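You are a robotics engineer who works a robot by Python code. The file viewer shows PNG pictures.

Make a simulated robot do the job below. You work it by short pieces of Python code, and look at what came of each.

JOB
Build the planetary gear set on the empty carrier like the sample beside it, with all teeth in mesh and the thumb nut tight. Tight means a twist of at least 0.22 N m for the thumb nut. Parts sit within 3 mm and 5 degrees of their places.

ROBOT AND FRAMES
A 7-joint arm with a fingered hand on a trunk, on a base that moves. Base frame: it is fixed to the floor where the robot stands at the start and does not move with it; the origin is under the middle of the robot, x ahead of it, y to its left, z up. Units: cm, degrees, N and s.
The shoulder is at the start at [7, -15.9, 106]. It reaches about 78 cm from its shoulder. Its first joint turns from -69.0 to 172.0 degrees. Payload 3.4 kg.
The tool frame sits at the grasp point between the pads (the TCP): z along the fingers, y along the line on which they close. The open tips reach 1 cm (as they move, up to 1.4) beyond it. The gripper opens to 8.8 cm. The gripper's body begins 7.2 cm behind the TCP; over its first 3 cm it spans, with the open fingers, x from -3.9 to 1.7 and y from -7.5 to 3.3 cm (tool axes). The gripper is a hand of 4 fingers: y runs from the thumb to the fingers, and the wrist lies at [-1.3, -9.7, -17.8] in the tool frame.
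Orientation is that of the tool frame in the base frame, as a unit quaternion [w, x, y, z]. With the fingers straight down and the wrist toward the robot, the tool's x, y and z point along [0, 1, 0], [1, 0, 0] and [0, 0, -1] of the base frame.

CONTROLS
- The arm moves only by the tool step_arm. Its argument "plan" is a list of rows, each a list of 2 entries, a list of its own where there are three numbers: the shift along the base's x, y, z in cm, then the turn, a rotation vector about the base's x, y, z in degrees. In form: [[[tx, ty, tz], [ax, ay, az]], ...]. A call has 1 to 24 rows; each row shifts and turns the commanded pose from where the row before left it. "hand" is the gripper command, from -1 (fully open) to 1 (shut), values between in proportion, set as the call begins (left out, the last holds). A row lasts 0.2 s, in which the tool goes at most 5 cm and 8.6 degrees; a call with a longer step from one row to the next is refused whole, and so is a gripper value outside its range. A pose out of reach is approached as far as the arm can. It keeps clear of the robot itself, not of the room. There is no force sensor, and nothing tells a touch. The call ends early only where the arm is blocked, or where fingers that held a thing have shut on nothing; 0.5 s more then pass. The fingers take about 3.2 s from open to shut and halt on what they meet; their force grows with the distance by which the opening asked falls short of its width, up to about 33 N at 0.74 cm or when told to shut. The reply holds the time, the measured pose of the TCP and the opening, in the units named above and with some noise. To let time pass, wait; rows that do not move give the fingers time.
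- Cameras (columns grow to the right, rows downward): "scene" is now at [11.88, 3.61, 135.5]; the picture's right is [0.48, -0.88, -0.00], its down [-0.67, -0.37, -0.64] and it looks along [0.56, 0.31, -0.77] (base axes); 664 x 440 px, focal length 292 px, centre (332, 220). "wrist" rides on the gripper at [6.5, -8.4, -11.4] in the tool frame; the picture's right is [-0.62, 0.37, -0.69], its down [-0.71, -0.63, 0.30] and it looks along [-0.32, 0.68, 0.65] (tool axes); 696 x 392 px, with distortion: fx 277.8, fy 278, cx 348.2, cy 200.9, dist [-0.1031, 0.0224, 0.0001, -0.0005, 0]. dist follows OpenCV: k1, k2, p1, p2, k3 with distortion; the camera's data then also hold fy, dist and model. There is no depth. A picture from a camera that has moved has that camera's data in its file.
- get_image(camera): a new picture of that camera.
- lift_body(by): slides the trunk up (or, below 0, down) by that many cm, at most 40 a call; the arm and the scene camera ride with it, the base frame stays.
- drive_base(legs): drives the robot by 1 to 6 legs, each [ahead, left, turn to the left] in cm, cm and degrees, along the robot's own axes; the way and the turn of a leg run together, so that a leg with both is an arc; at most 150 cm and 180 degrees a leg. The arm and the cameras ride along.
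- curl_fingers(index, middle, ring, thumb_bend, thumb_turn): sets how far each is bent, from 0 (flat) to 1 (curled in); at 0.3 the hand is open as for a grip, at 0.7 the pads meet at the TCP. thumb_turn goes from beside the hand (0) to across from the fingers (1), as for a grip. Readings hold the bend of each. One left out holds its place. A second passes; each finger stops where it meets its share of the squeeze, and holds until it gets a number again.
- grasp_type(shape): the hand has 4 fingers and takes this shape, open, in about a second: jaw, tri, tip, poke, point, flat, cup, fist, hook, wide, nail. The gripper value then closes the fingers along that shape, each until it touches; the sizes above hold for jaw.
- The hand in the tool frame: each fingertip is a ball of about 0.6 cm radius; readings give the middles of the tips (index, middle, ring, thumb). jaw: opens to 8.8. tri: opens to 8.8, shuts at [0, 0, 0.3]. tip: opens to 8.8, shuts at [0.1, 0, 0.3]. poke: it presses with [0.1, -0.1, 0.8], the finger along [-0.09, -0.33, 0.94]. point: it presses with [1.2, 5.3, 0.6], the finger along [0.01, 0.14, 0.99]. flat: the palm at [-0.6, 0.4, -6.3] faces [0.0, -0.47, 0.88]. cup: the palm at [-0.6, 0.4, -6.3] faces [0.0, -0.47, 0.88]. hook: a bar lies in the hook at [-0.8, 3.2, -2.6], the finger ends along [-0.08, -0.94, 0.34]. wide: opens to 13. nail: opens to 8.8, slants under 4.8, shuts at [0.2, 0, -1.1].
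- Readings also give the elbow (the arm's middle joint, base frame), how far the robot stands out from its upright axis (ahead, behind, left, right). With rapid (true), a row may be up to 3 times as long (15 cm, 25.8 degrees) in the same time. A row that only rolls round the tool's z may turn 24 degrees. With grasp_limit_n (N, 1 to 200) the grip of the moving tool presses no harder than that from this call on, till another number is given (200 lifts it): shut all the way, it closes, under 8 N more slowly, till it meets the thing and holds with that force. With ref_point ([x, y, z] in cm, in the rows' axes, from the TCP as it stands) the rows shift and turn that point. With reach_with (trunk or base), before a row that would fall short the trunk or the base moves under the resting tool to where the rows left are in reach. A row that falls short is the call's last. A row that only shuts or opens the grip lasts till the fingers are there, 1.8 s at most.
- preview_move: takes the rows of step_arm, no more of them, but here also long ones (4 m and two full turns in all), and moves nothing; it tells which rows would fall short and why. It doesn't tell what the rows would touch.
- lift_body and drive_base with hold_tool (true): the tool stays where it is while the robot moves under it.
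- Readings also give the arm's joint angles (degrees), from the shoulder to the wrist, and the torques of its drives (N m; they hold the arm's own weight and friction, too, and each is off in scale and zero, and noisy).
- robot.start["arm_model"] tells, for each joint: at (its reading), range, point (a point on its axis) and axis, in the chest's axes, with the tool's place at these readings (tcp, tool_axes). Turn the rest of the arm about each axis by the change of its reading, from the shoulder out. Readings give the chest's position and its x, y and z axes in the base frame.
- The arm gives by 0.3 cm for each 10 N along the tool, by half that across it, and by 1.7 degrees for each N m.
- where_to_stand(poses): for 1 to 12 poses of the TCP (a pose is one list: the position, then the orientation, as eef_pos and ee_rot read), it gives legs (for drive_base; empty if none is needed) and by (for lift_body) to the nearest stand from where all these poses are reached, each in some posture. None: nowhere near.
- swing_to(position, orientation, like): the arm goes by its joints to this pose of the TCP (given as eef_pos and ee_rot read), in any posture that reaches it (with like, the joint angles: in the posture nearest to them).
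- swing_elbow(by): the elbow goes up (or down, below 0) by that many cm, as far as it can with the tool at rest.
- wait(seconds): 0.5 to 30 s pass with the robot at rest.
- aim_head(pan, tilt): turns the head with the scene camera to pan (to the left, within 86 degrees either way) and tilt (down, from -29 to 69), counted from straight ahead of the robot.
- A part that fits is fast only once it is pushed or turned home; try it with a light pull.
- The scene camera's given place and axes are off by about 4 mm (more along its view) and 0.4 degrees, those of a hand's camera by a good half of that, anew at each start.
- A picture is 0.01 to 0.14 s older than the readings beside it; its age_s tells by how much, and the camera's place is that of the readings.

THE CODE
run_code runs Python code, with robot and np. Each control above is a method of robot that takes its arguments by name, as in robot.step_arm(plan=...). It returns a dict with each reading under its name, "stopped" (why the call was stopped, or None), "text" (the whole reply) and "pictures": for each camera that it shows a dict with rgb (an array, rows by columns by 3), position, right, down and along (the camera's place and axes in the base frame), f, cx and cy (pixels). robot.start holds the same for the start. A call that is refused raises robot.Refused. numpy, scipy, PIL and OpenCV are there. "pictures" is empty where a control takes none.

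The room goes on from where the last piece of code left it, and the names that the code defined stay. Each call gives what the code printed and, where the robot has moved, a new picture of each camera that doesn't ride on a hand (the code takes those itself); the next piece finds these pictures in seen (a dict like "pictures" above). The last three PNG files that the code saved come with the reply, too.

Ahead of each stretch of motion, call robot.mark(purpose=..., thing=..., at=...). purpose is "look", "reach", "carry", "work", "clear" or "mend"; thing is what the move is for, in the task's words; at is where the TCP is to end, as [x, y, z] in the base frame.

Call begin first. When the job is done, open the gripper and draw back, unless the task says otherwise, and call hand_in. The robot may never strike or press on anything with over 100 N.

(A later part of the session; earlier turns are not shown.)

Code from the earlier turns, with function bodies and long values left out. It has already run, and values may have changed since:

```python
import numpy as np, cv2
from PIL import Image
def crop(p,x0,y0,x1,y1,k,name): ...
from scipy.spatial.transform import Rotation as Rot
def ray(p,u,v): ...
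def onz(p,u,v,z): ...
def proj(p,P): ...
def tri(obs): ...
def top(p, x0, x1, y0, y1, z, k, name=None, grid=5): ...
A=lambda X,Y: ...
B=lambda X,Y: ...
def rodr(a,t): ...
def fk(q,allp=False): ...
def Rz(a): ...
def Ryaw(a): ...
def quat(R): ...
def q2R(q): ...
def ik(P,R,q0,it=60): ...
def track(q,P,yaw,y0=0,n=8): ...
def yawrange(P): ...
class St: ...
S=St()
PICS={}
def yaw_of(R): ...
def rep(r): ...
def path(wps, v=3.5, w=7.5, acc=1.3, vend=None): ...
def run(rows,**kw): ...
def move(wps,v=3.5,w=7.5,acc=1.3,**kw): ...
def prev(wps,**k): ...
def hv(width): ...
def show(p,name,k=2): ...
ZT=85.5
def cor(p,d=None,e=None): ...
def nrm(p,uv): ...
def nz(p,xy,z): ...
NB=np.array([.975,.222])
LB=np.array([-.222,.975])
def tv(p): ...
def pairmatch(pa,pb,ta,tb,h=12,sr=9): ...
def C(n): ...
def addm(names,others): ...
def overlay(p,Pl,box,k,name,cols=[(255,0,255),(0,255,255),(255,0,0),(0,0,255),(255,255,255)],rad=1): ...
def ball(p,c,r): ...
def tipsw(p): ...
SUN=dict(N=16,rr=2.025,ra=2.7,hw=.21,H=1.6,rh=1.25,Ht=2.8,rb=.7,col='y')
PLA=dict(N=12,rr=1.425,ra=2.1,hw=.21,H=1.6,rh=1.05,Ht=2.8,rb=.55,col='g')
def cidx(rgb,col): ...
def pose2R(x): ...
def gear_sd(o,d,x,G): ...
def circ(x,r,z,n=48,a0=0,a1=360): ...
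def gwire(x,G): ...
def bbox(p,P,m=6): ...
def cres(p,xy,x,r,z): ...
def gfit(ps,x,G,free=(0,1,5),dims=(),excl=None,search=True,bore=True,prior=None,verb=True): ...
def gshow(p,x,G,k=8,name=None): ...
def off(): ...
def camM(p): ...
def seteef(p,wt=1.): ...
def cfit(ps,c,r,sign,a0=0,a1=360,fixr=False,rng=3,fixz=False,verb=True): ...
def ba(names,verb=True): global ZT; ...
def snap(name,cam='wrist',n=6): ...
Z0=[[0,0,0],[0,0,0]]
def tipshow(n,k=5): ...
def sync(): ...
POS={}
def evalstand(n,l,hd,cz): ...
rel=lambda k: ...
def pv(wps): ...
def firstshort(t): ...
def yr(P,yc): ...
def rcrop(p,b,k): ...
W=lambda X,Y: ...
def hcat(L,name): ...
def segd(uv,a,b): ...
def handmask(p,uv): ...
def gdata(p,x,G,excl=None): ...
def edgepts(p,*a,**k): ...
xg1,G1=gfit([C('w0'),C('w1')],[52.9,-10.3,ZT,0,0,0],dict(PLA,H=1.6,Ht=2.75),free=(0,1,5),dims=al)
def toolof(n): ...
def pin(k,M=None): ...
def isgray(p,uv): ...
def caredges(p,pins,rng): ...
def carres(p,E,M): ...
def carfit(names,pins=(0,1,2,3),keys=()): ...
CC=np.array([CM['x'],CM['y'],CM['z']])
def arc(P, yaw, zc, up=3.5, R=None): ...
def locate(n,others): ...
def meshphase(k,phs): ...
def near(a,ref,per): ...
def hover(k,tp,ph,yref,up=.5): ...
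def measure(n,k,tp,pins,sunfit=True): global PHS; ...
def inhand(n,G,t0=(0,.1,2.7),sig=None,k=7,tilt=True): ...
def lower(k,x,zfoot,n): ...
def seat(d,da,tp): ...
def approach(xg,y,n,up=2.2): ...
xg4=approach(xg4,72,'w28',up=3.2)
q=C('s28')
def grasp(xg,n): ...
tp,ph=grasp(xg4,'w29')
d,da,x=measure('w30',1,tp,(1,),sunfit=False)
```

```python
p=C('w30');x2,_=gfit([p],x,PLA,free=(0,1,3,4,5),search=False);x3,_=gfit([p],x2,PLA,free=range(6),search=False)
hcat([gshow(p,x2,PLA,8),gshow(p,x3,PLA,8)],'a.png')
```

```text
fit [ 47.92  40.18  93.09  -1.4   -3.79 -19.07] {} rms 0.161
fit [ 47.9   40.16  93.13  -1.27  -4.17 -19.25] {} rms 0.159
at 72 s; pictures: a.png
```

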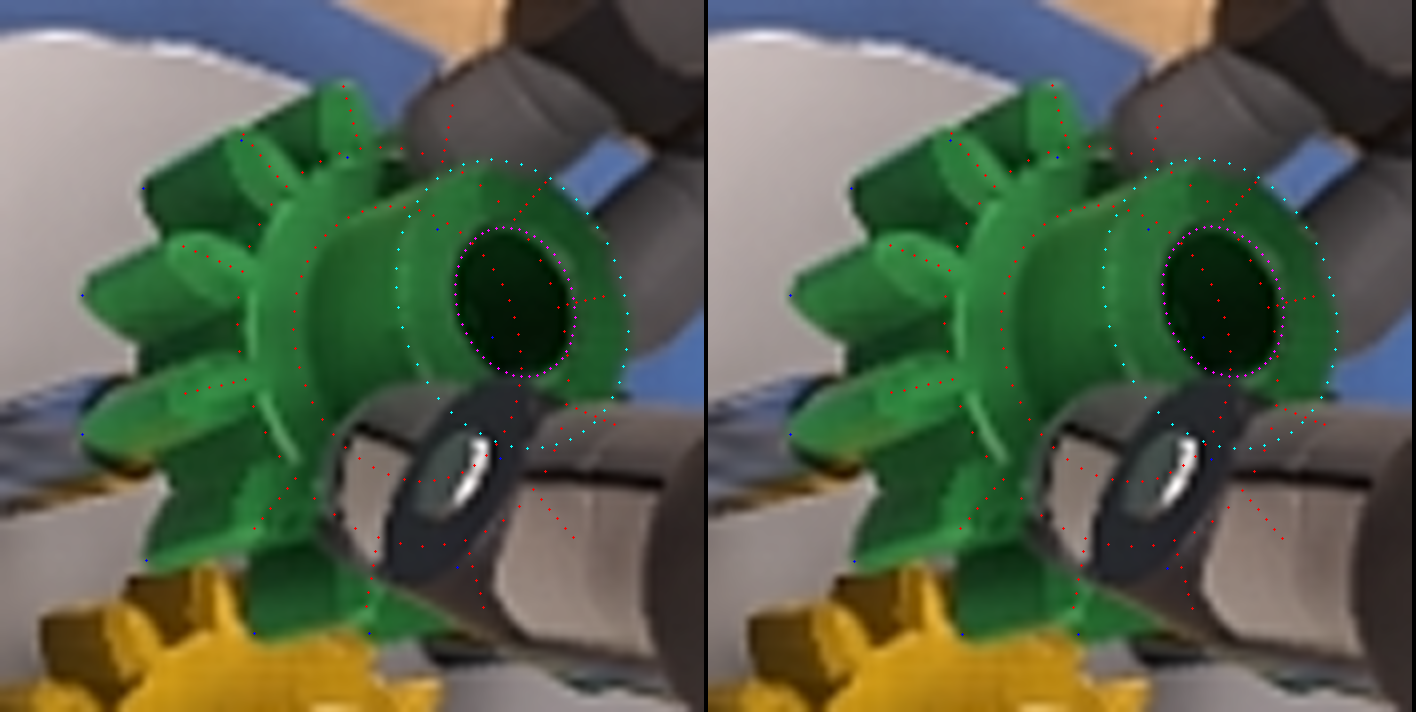

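```python
PHS=-7.8
def inhand(n,G,t0=(0,.1,2.7),sig=None,k=7,tilt=True):
    p=C(n);P,R=toolof(n);x=np.r_[P+R@np.array(t0),0,0,0]
    x1,_=gfit([p],x,G,verb=False)
    x,_=gfit([p],x1,G,free=(0,1,3,4,5),search=False,verb=False);t=R.T@(x[:3]-P)
    print(n,'level',x1,'| tilted',x,'tool: foot',t,'phase-yaw %.1f'%((x[5]-yaw_of(R))%(360/G['N'])))
    return x,t,gshow(p,x,G,k)
def lower(k,x,zfoot,n,ft=.8):
    P,R=toolof(n);d=pin(k)-x[:3];da=near(meshphase(k,PHS)-x[5],0,30);v=x[:3]-P
    dR=Rz(da)@Rot.from_rotvec([-ft*x[3],-ft*x[4],0],degrees=True).as_matrix();sh=d+v-dR@v
    P1=S.P+np.r_[sh[:2],-1.0];R1=dR@S.R
    move([(P1,R1),(np.r_[P1[:2],S.P[2]+sh[2]+zfoot],R1)],v=1.0,w=6,acc=.45)
lower(1,x2,2.1,'w30')
d,da,x=measure('w31',1,tp,(),sunfit=False)
```

```text
t 73.6 stop None pos [47.92, 40.13, 92.72] err [ 0.03  0.25 -0.15] yaw 80.1 roterr [0.05 0.21 0.17] w 0.95
   q [113.8, 26.4, 54.7, 121.5, -123.8, -34.5, 72.0] tau [10.16, -0.28, 4.79, -0.98, -0.3, 0.3, -0.12] elbow [59.23, 7.27, 125.11] chest z 115.98
   tips [[0.81, 1.12, 0.35], [-0.79, 0.98, 0.3], [-2.0, -0.37, -5.43], [-0.14, -1.39, 0.25]]
{} {'w31': array([ 0.12, -0.05,  0.01, -0.01, -0.07, -0.03])} 49 med 0.50
w31 level [ 47.88  40.05  90.01   0.     0.   -18.28] | tilted [ 47.8   40.05  90.01   0.4    3.24 -16.66] tool: foot [ 0.09 -0.1   2.74] phase-yaw 23.2
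fit [51.41 37.87 87.85  0.    0.   -5.99] {} rms 0.418
to go [ 0.04  0.06 -2.15] turn -3.039996878941235
at 74 s; pictures: scene, a.png
```

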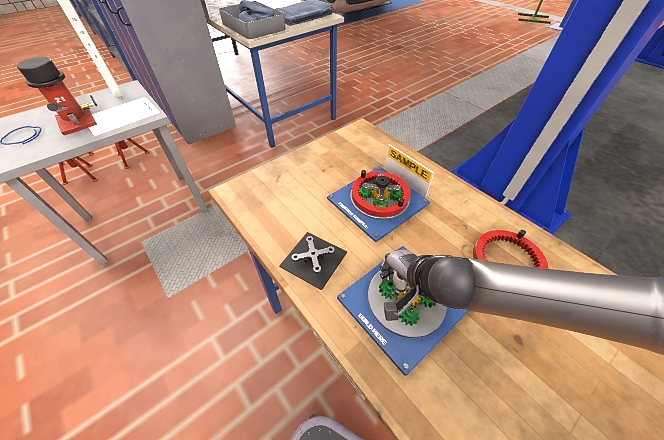

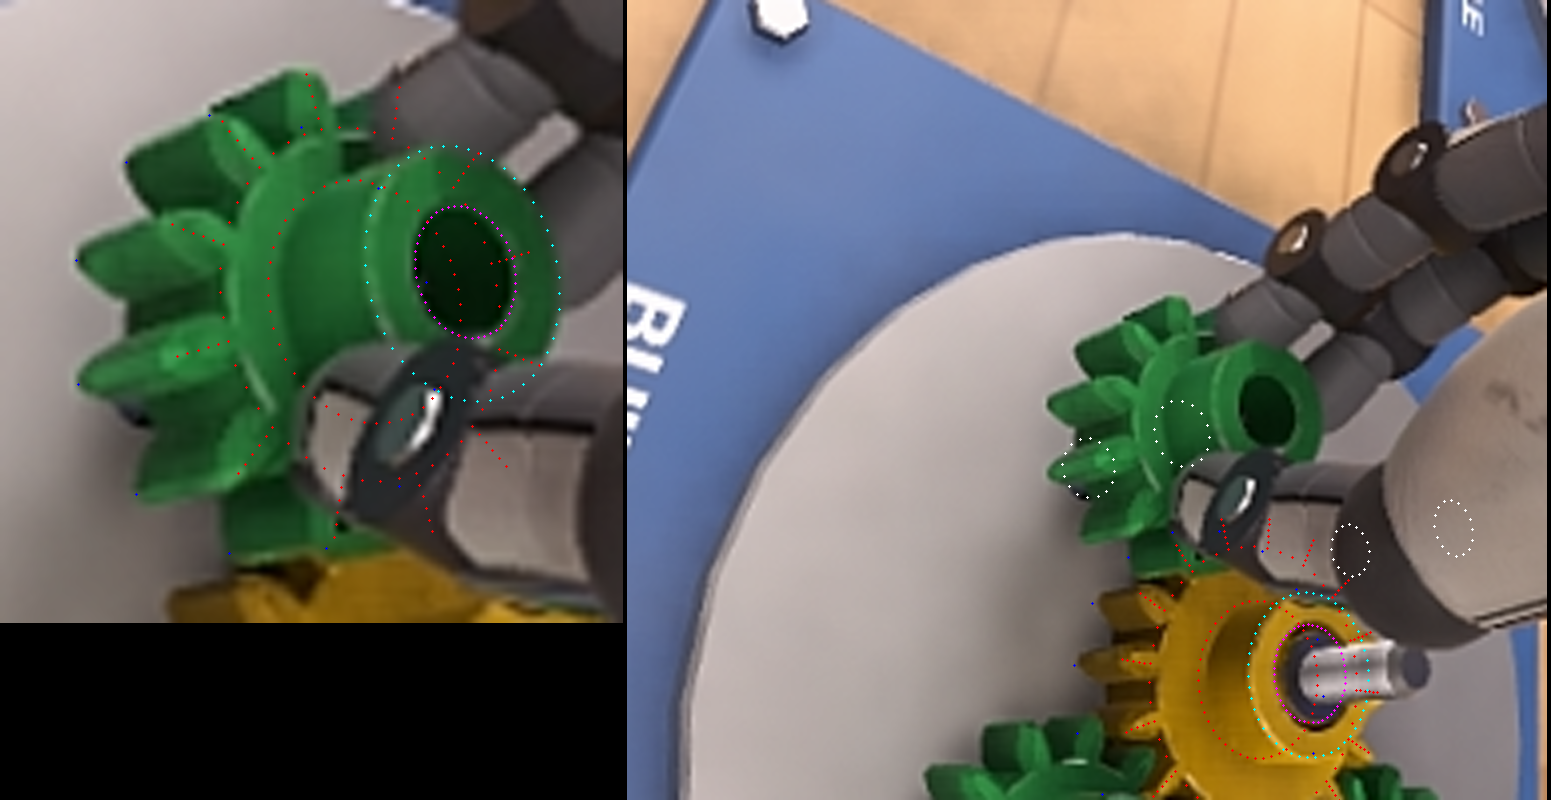

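```python
def seat(d,da,tp,tilt=(0,0)):
    v=S.R@tp;dR=Rz(da)@Rot.from_rotvec([*tilt,0],degrees=True).as_matrix();R1=dR@S.R;P1=S.P+np.r_[(v-dR@v)[:2]+.5*d[:2],-.45]
    move([(P1,R1),(np.r_[P1[:2],S.P[2]+d[2]+.02],R1)],v=.7,w=5,acc=.35)
seat(d,-2.2,tp,(-.4,-2.2))
d,da,x=measure('w32',1,tp,(),sunfit=False)
```

```text
t 75.2 stop None pos [47.89, 40.19, 90.64] err [ 0.09  0.26 -0.09] yaw 77.8 roterr [-0.02 -0.07  0.06] w 1.0
   q [109.8, 24.6, 55.1, 121.4, -131.2, -39.7, 78.2] tau [9.84, -0.02, 3.88, -0.5, -0.15, 0.18, -0.18] elbow [59.52, 8.12, 123.34] chest z 116.12
   tips [[0.8, 0.99, 0.42], [-0.79, 0.98, 0.3], [-2.0, -0.37, -5.43], [-0.05, -1.48, 0.3]]
{} {'w32': array([ 0.14,  0.02, -0.04, -0.  , -0.02, -0.01])} 45 med 0.21
w32 level [47.94 40.19 87.86  0.    0.   11.07] | tilted [47.94 40.19 87.86 -0.12  0.19 11.11] tool: foot [ 0.05 -0.07  2.74] phase-yaw 23.3
fit [51.41 37.87 87.85  0.    0.   -6.62] {} rms 0.481
to go [-0.1  -0.07 -0.01] turn -0.8102440513502671
at 75 s; pictures: scene, a.png
```

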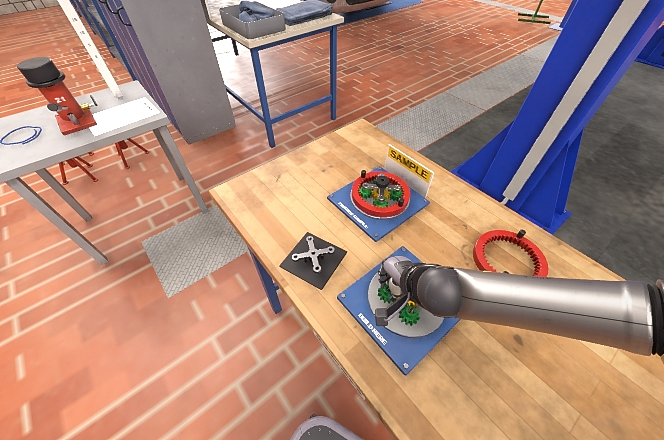

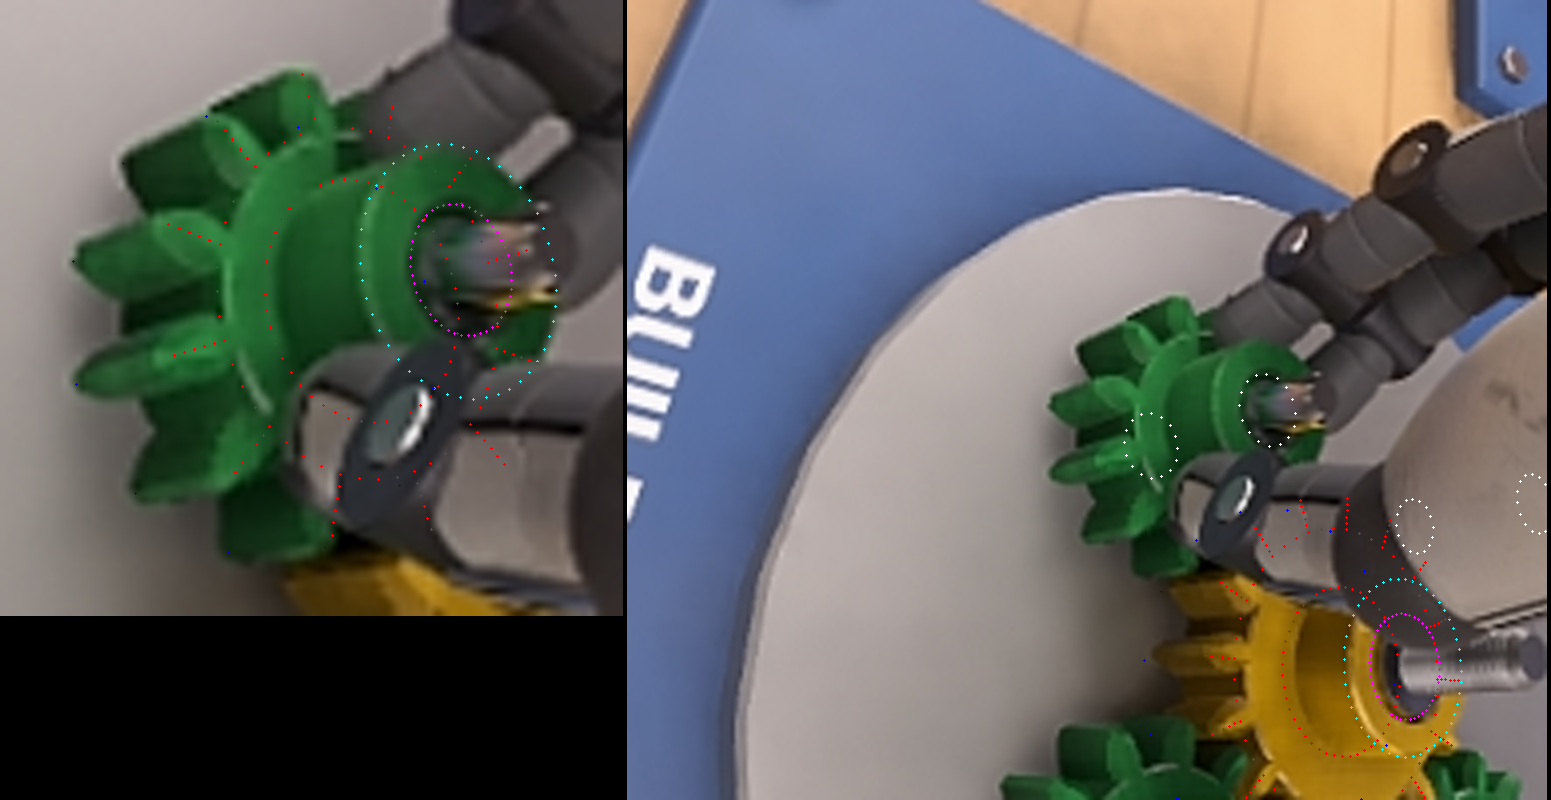

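```python
robot.mark(purpose='clear',thing='planet gear',at=list(S.P+[0,0,6]))
run([Z0],hand=hv(3.0))
move([(S.P+[0,0,6.5],78)],v=2.5,acc=1)
robot.mark(purpose='reach',thing='planet gear',at=[xg1[0],xg1[1],88.7])
bC=13*NB+23*LB;b0=np.array(S.r['robot x, y, heading']);th=25-b0[2]
leg=(Rz(-(b0[2]+th/2))@np.r_[bC-b0[:2],0])[:2]
o=off();r=robot.drive_base(legs=[[*leg,th]]);print(r['text']);S.r=r;sync();S.R=Ryaw(yaw_of(S.R))
snap('w33');show(PICS['w33'],'a.png')
for y in (-30,-10,10,30):print(y,pv([([xg1[0],xg1[1],96],y),([xg1[0],xg1[1],88.5],y),([xg1[0],xg1[1],96],y),(pin(0)+[0,0,9],20),(pin(0)+[0,0,2.7],20)])[:160])
```

```text
t 76.6 stop None pos [47.8, 40.18, 90.57] err [-0.    0.25 -0.16] yaw 77.8 roterr [-0.01  0.05  0.06] w 2.95
   q [109.6, 24.6, 55.1, 121.3, -131.4, -39.7, 78.2] tau [10.61, -0.03, 4.44, -0.35, -0.21, 0.17, -0.15] elbow [59.61, 8.25, 122.94] chest z 116.11
   tips [[0.7, 2.04, 0.37], [-0.82, 2.12, 0.35], [-1.98, -0.64, -4.76], [-0.09, -2.2, 0.25]]
t 78.2 stop None pos [47.91, 40.14, 97.07] err [ 0.11  0.21 -0.16] yaw 77.8 roterr [-0.07  0.47 -0.17] w 2.97
   q [121.4, 25.3, 57.2, 123.2, -113.9, -39.1, 69.8] tau [10.08, 0.56, 4.4, -1.02, -0.1, 0.15, -0.18] elbow [58.3, 6.7, 128.78] chest z 116.11
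   tips [[0.7, 2.04, 0.37], [-0.82, 2.12, 0.35], [-1.98, -0.64, -4.76], [-0.09, -2.2, 0.25]]
time: 80.1
eef_pos: [41.96, 49.26, 96.98]
ee_rot: [-0.001, 0.196, 0.981, 0.0]
width: 2.97
shape: tri
bend: [0.57, 0.56, 0.95, 0.58, 1.0]
fingertips: [[0.7, 2.04, 0.37], [-0.82, 2.12, 0.35], [-1.98, -0.64, -4.76], [-0.09, -2.2, 0.25]]
joint angles: [121.4, 25.3, 57.2, 123.2, -113.9, -39.0, 69.8]
joint torques: [9.77, -0.1, 4.26, -1.23, -0.2, 0.18, -0.16]
elbow: [45.71, 14.5, 128.5]
trunk travel left (down, up): [-78.3, 5.7]
robot x, y, heading: [7.5, 25.22, 24.8]
stands out: [46.2, 25.5, 25.1, 32.6]
chest position: [7.62, 25.03, 116.02]
chest axes: [[0.9071, 0.421, -0.0004], [-0.421, 0.9071, 0.0], [0.0004, 0.0002, 1.0]]
head pan, tilt: [28.6, 49.9]
-30 would fall short: row 1, 2, 3, 4 (row 1: joint 4 at its end (1 is at the shoulder); short by 46.9 cm and 76.0 degrees; another posture of the arm reaches the la
-10 would fall short: row 1, 2, 3, 4 (row 1: joint 4 at its end (1 is at the shoulder); short by 46.4 cm and 60.0 degrees; another posture of the arm reaches the la
10 would fall short: row 1, 2, 3, 4 (row 1: joint 4 at its end (1 is at the shoulder); short by 45.4 cm and 43.0 degrees; another posture of the arm reaches the la
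30 would fall short: row 1 (row 1: joint 4 at its end (1 is at the shoulder); short by 44.2 cm and 28.0 degrees; another posture of the arm reaches the last pose;
at 80 s; pictures: scene, a.png
```

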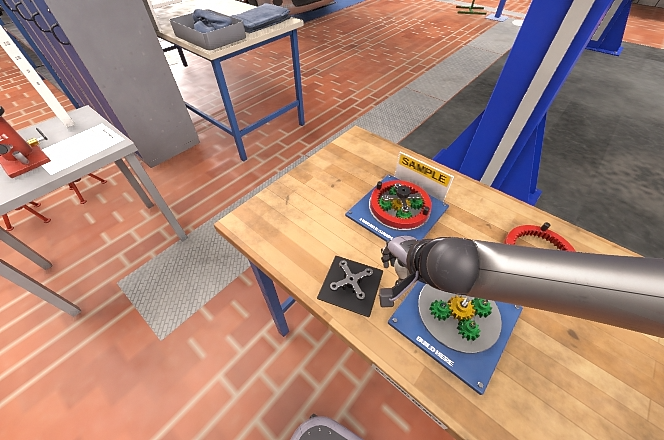

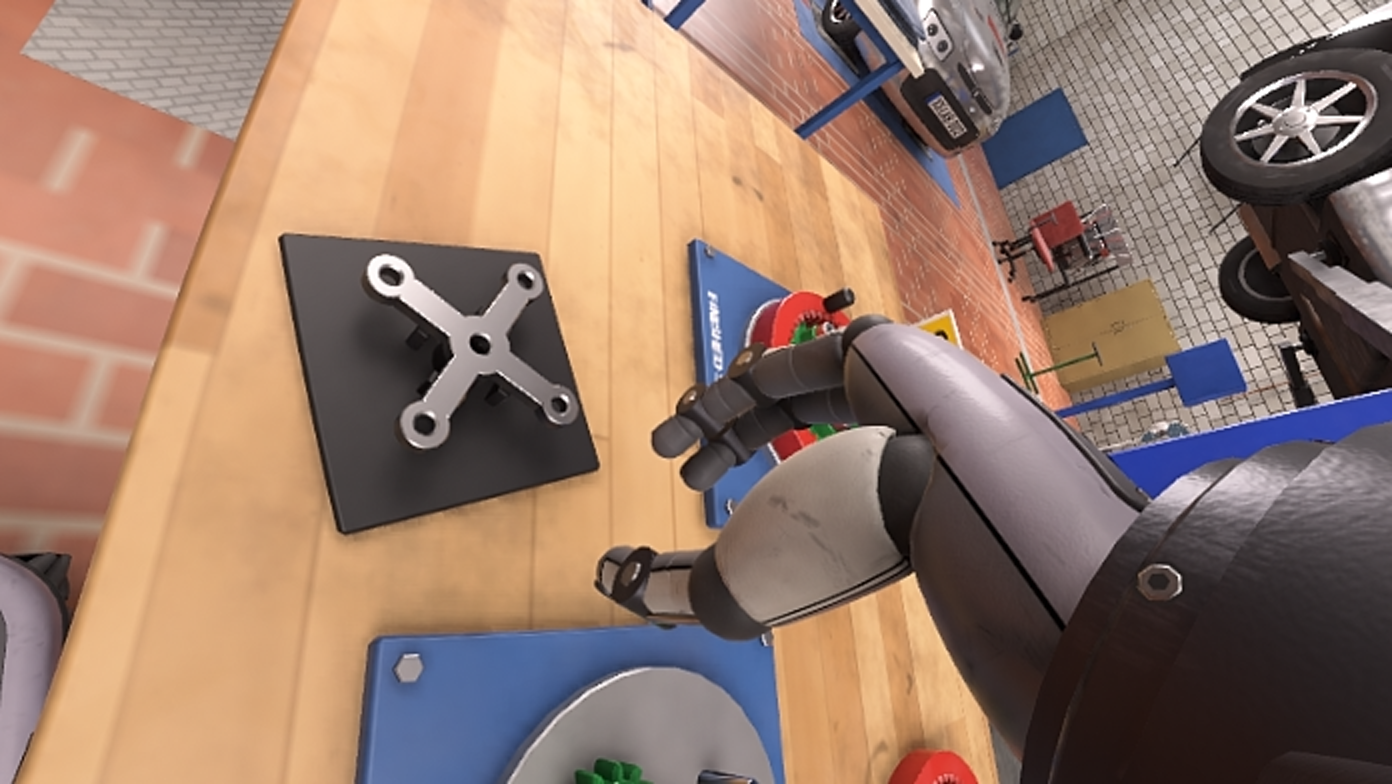

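```python
snap('s33','scene')
def shoulder():
    r=S.r;return np.array(r['chest position'])+np.array(r['chest axes']).T@[7,-15.9,0]
_arc=arc
def arc(P,yaw,zc,up=3.5,R=None,bulge=None):
    P=np.array(P,float);W=_arc(P,yaw,zc,up,R);sh=shoulder();mid=(S.P+P)/2-sh;mid[2]=0
    if bulge is None:
        want=min(44,(np.linalg.norm((S.P-sh)[:2])+np.linalg.norm((P-sh)[:2]))/2);bulge=max(0,want-np.linalg.norm(mid))
    (a,Ra),(b,Rb)=W[4],W[5];rv=Rot.from_matrix(Rb@Ra.T).as_rotvec()
    W=W[:5]+[(a+f*(b-a),Rot.from_rotvec(f*rv).as_matrix()@Ra) for f in np.arange(1,8)/8]+W[5:]
    d=P-S.P;d[2]=0;u=mid/np.linalg.norm(mid);out=[]
    for q,Rq in W:
        f=(q-S.P)@d/(d@d);out.append((q+4*f*(1-f)*bulge*u,Rq))
    return out
for y in (-30,-10,10,30):print(y,pv(arc([xg1[0],xg1[1],91.8],y,97,up=.01)+[([xg1[0],xg1[1],88.5],y),([xg1[0],xg1[1],96],y),([60,15,97],(y+20)/2),(pin(0)+[0,0,9],20),(pin(0)+[0,0,2.7],20)])[:160])
q=C('s33');gfit([q],np.r_[CC,0,0,0],SUN,bore=False)
for k in(1,2,3):gfit([q],np.r_[pin(k),0,0,0],PLA,bore=False)
```

```text
-30 every row is in reach
-10 every row is in reach
10 every row is in reach
30 every row is in reach
fit [ 51.54  37.85  87.85   0.     0.   -10.91] {} rms 0.364
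fit [47.86 40.13 87.85  0.    0.   10.35] {} rms 0.157
fit [49.18 34.26 87.85  0.    0.   10.03] {} rms 0.184
fit [55.03 35.57 87.85  0.    0.    8.55] {} rms 0.318
at 80 s; pictures: scene
```

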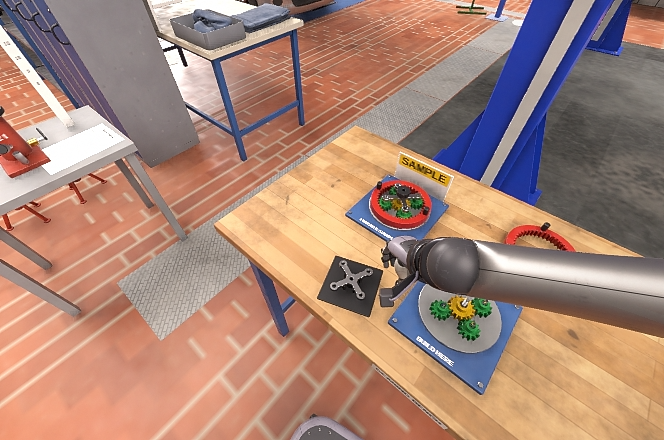

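```python
r=robot.aim_head(pan=-8,tilt=50);S.r=r
xg1=approach(xg1,0,'w34',up=.01)
snap('s34','scene')
```

```text
t 86.7 stop None pos [52.91, -10.5, 91.84] err [ 0.   -0.13  0.04] yaw 0.3 roterr [0.49 0.16 0.32] w 3.23
   q [127.5, 141.5, 68.4, 117.5, -115.7, -68.9, 2.9] tau [-0.84, -5.77, 4.41, 1.96, 0.0, 0.49, -0.11] elbow [14.79, -10.6, 102.81] chest z 116.06
   tips [[0.76, 2.21, 0.33], [-0.79, 2.26, 0.32], [-1.98, -0.64, -4.76], [0.01, -2.21, 0.26]]
fit [ 53.02 -10.26  85.94   0.     0.     6.8 ] {} rms 0.164
at 87 s; pictures: scene, a.png
```

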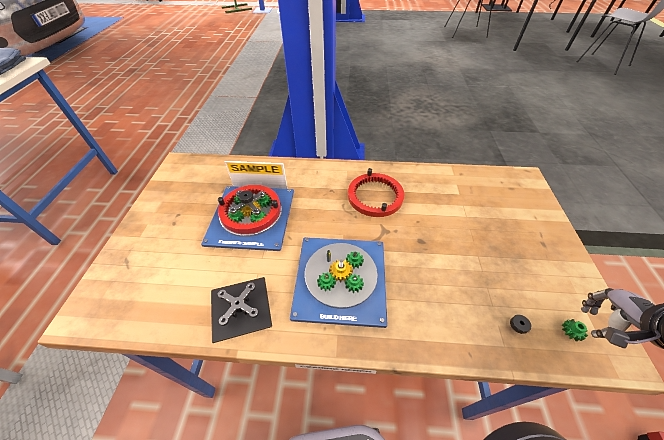

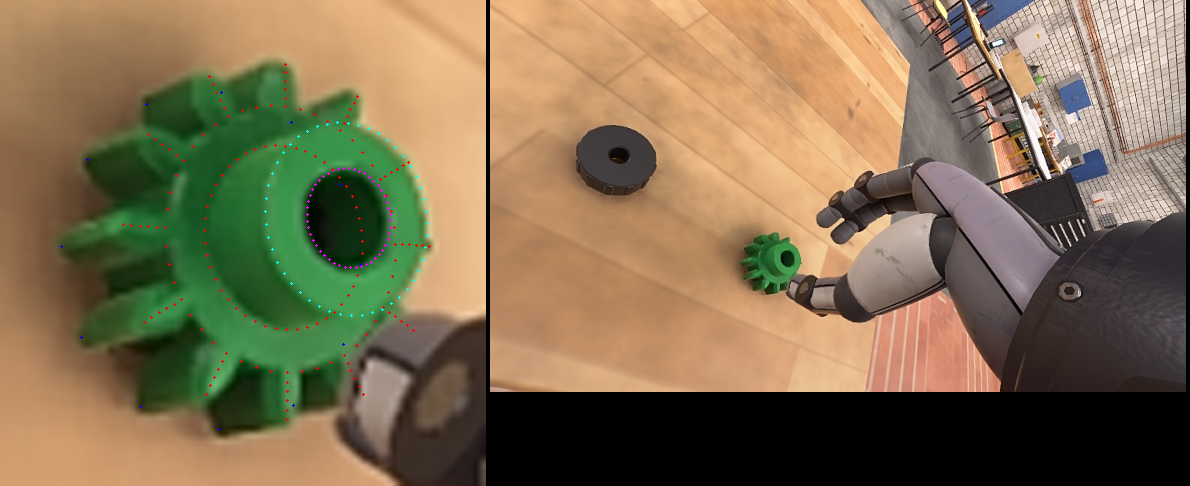

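```python
def grasp(xg,n):
    move([(np.r_[xg[:2],ZT+2.75]-S.R@[0.02,.03,0]-.9*off(),None)],v=1.4,acc=.7)
    run([Z0],hand=1,grasp_limit_n=11)
    snap(n);x,t,im=inhand(n,PLA,(0,.05,.5*(2.74+S.r['eef_pos'][2]-ZT)));hcat([im,tipshow(n)],'a.png')
    return t,(x[5]-yaw_of(S.R))%30
tp,ph=grasp(xg1,'w35')
for y in(10,30,100):print(y,pv(arc(pin(0)+[0,0,8.1],y,97.5,up=2)+[(pin(0)+[0,0,2.7],y)])[:200])
```

```text
t 88.1 stop None pos [52.88, -10.3, 88.77] err [-0.11 -0.14  0.11] yaw 0.3 roterr [0.49 0.16 0.32] w 3.23
   q [120.2, 139.9, 64.1, 115.9, -115.7, -58.3, 5.6] tau [-2.09, -4.96, 4.77, 2.52, -0.09, 0.54, -0.11] elbow [14.07, -11.48, 104.94] chest z 116.02
   tips [[0.76, 2.21, 0.33], [-0.79, 2.26, 0.32], [-1.98, -0.64, -4.76], [0.01, -2.21, 0.26]]
t 89.9 stop None pos [52.89, -10.29, 88.75] err [-0.1  -0.13  0.09] yaw 0.3 roterr [0.49 0.16 0.32] w 1.39
   q [120.2, 139.9, 64.1, 115.9, -115.7, -58.3, 5.6] tau [-1.39, -4.54, 5.07, 2.21, -0.03, 0.47, -0.15] elbow [13.98, -11.61, 105.19] chest z 116.02
   tips [[0.8, 1.31, 0.24], [-0.79, 1.12, 0.34], [-2.09, -0.62, -5.22], [0.02, -1.16, 0.2]]
w35 level [ 53.12 -10.19  85.98   0.     0.     5.09] | tilted [ 53.15 -10.19  85.98  -0.01  -1.1    5.76] tool: foot [0.07 0.27 2.77] phase-yaw 5.4
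10 every row is in reach
30 every row is in reach
100 every row is in reach
at 90 s; pictures: scene, a.png
```

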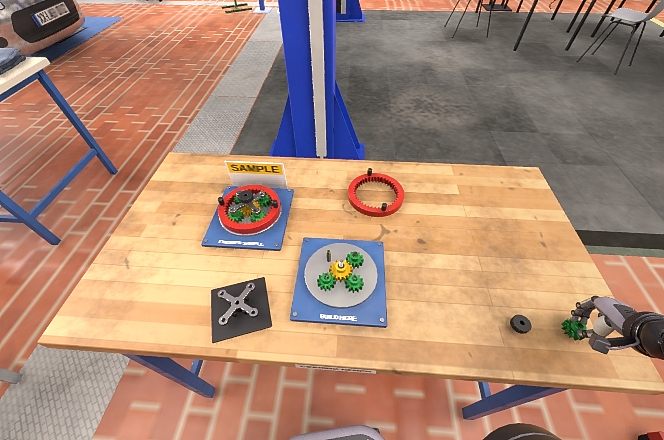

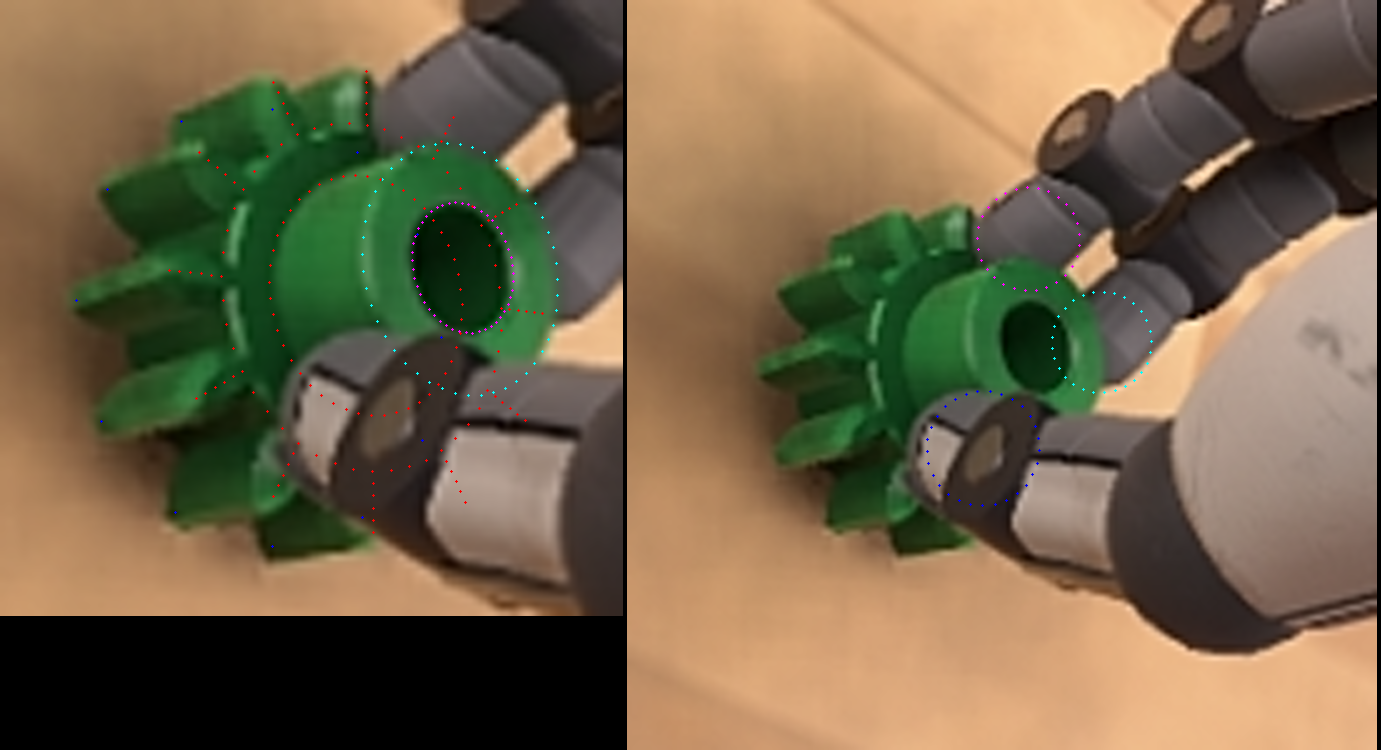

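```python
robot.mark(purpose='carry',thing='planet gear',at=list(pin(0)+[0,0,2.7]))
def hover(k,tp,ph,yref,up=.5):
    y=near(meshphase(k,PHS)-ph,yref,30);print('yaw',y)
    move(arc(pin(k)+[0,0,5.5]-Ryaw(y)@tp,y,97.5,up=up),v=4.2)
hover(0,tp,ph+1.5,8,up=2.5)
d,da,x=measure('w36',0,tp,(0,),sunfit=False)
```

```text
yaw 3.0344344311815643
t 94.8 stop None pos [53.33, 41.14, 96.28] err [-0.06 -0.21  0.15] yaw 3.1 roterr [0.4  0.25 0.04] w 1.39
   q [108.5, 33.4, 66.8, 116.8, -118.1, -81.6, 109.6] tau [11.45, 0.24, 4.6, -0.49, -0.42, -0.17, -0.08] elbow [47.76, 11.68, 122.86] chest z 115.99
   tips [[0.8, 1.31, 0.24], [-0.79, 1.12, 0.34], [-2.02, -0.41, -5.56], [0.02, -1.16, 0.2]]
{} {'w36': array([ 0.13,  0.08, -0.04,  0.02, -0.04,  0.07])} 89 med 0.51
w36 level [53.67 41.36 93.47  0.    0.    8.07] | tilted [53.64 41.41 93.47  1.44  0.88  8.91] tool: foot [0.14 0.19 2.77] phase-yaw 5.8
fit [51.41 37.87 87.85  0.    0.   -8.36] {} rms 0.370
to go [ 0.02  0.03 -5.62] turn 1.3852975071615017
at 95 s; pictures: scene, a.png
```

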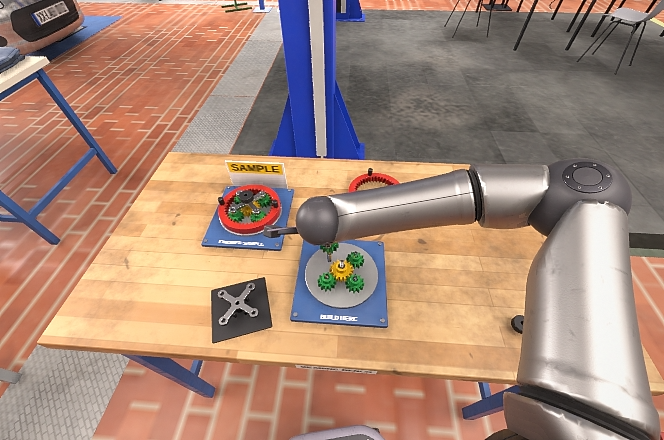

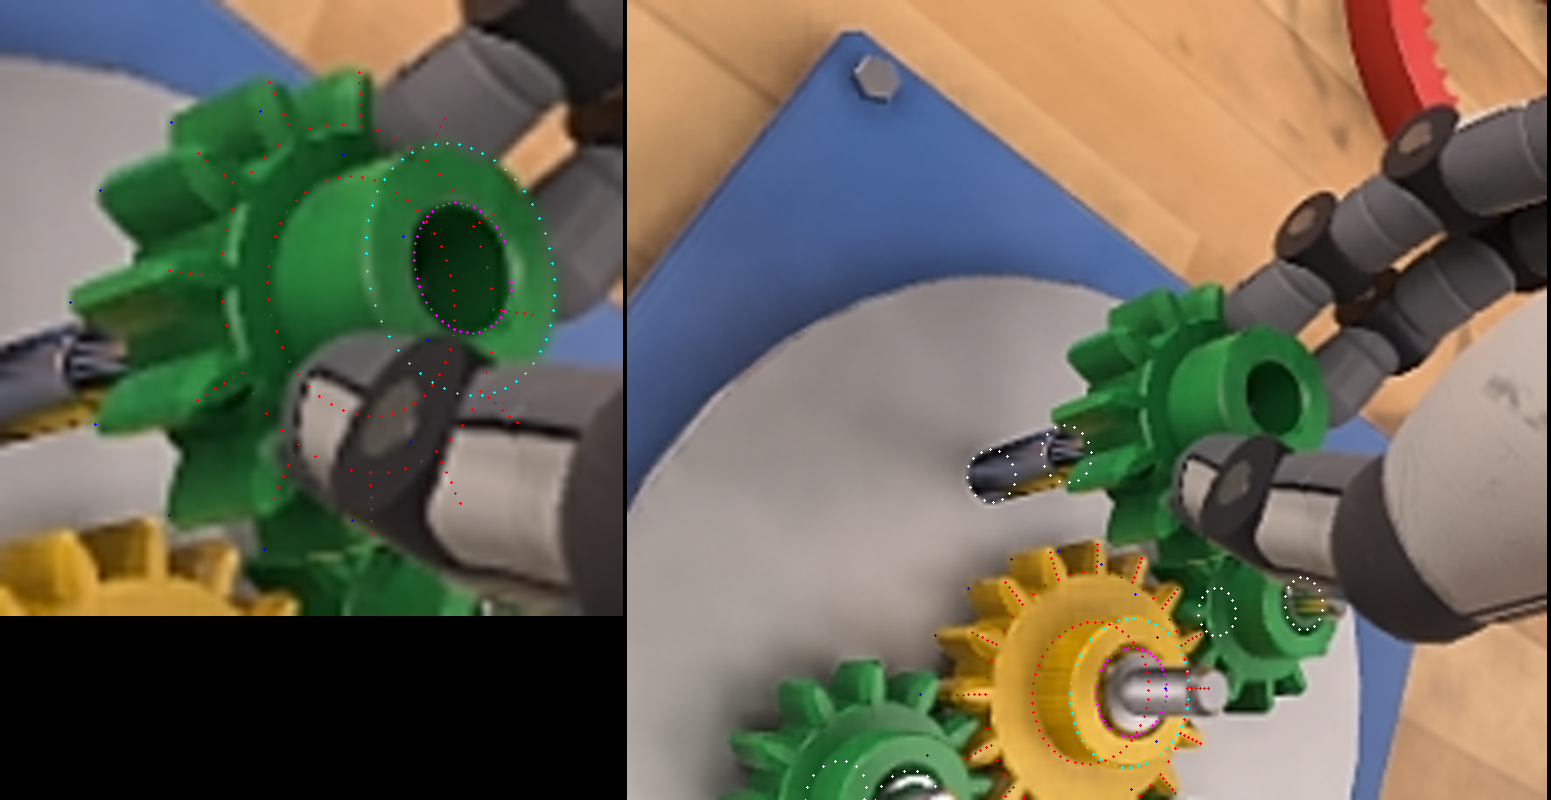

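```python
PHS=-8.0
lower(0,x,2.1,'w36',ft=.2)
d,da,x=measure('w37',0,tp,(),sunfit=False)
```

```text
t 96.3 stop None pos [53.38, 41.29, 92.79] err [-0.02 -0.1   0.18] yaw 4.5 roterr [ 0.11  0.34 -0.23] w 1.39
   q [105.3, 32.1, 63.2, 116.0, -123.0, -78.6, 111.5] tau [10.36, -0.8, 4.62, -0.33, -0.34, 0.06, -0.14] elbow [48.18, 12.35, 121.42] chest z 115.99
   tips [[0.8, 1.31, 0.24], [-0.79, 1.12, 0.34], [-2.02, -0.41, -5.56], [0.02, -1.16, 0.2]]
{} {'w37': array([ 0.09, -0.09, -0.15,  0.06, -0.  ,  0.01])} 50 med 0.38
w37 level [53.69 41.36 89.86  0.    0.    9.67] | tilted [53.69 41.4  89.86  1.71 -0.21 10.6 ] tool: foot [0.18 0.24 2.77] phase-yaw 6.1
fit [51.41 37.87 87.85  0.    0.   -7.89] {} rms 0.399
to go [-0.04  0.03 -2.01] turn -0.03647860566660022
at 96 s; pictures: scene, a.png
```

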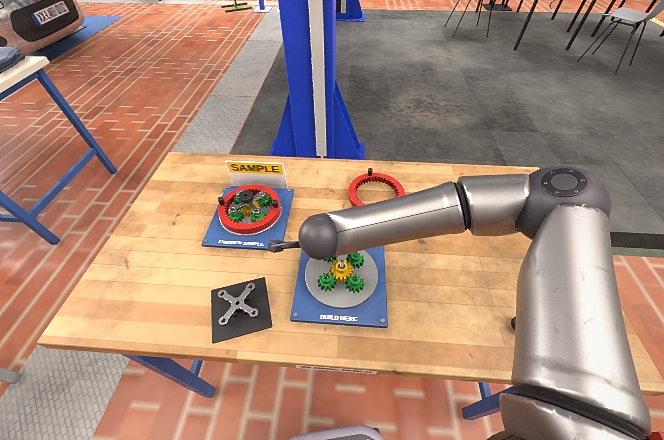

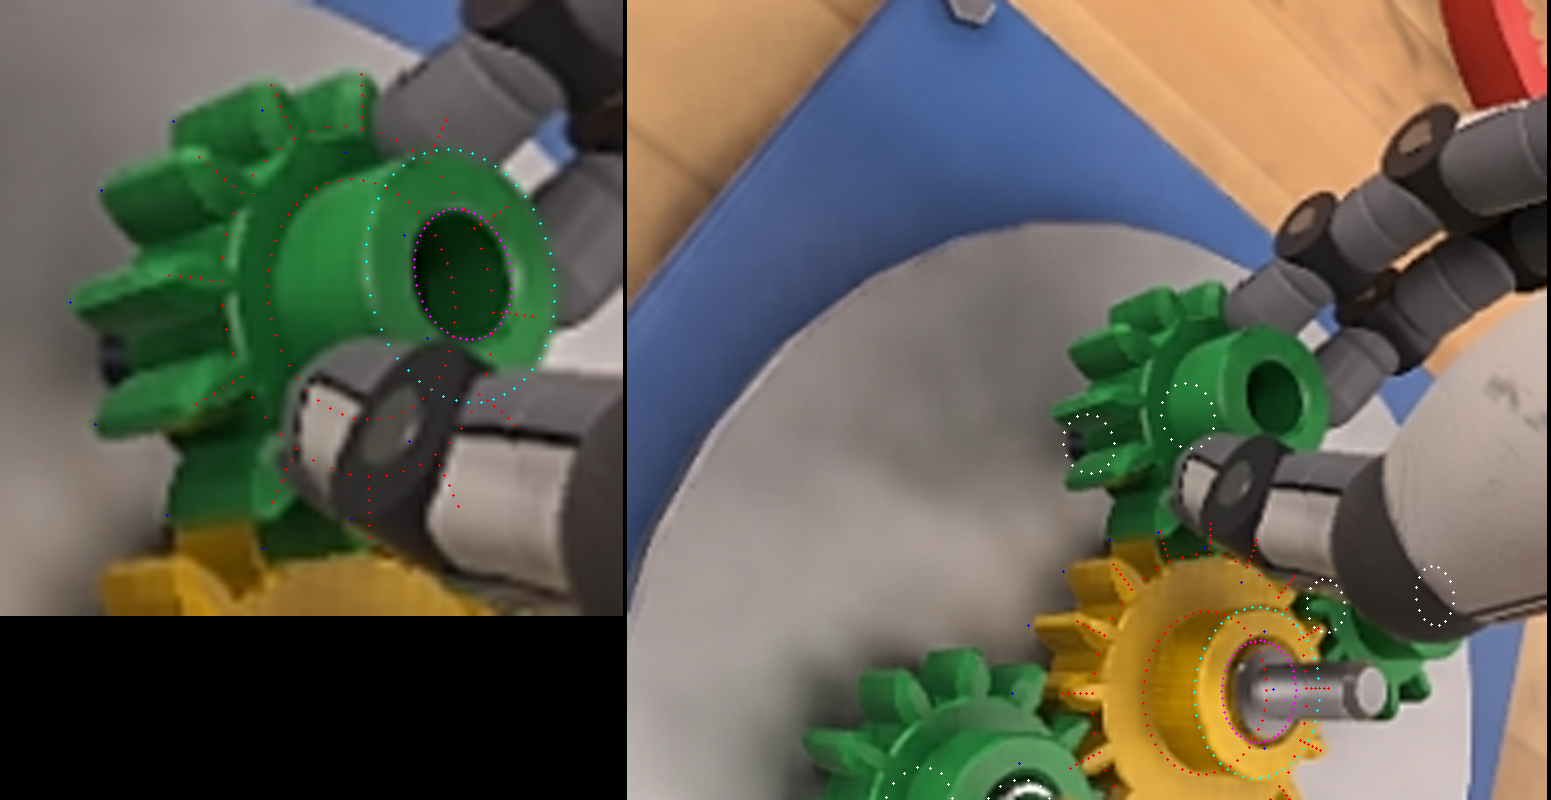

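```python
seat(d,0,tp)
d,da,x=measure('w38',0,tp,(),sunfit=False)
show(PICS['w38'],'b.png')
hcat([cv2.resize(PICS[n]['rgb'][b[1]:b[3],b[0]:b[2]],None,fx=k,fy=k,interpolation=cv2.INTER_CUBIC) for n,b,k in [('w22',(250,0,380,85),6),('w10',(355,285,445,370),6)]],'c.png')
```

```text
t 97.7 stop None pos [53.4, 41.32, 90.58] err [ 0.02 -0.09 -0.04] yaw 4.6 roterr [ 0.11  0.34 -0.07] w 1.39
   q [102.5, 31.5, 62.4, 115.3, -125.9, -78.0, 112.8] tau [10.03, -0.59, 4.18, 0.51, -0.16, -0.03, -0.14] elbow [48.28, 12.88, 120.08] chest z 116.0
   tips [[0.68, 1.48, 0.26], [-0.76, 1.23, 0.3], [-2.02, -0.41, -5.56], [0.02, -1.16, 0.2]]
{} {'w38': array([ 0.08, -0.09,  0.07, -0.04, -0.06,  0.01])} 49 med 0.31
w38 level [53.74 41.41 87.89  0.    0.   10.31] | tilted [53.72 41.44 87.89  1.34  0.49 10.48] tool: foot [0.21 0.25 2.77] phase-yaw 5.9
fit [51.41 37.87 87.85  0.    0.   -7.48] {} rms 0.474
to go [-0.06 -0.   -0.03] turn 0.08072700338819594
at 98 s; pictures: scene, a.png, b.png, c.png
```

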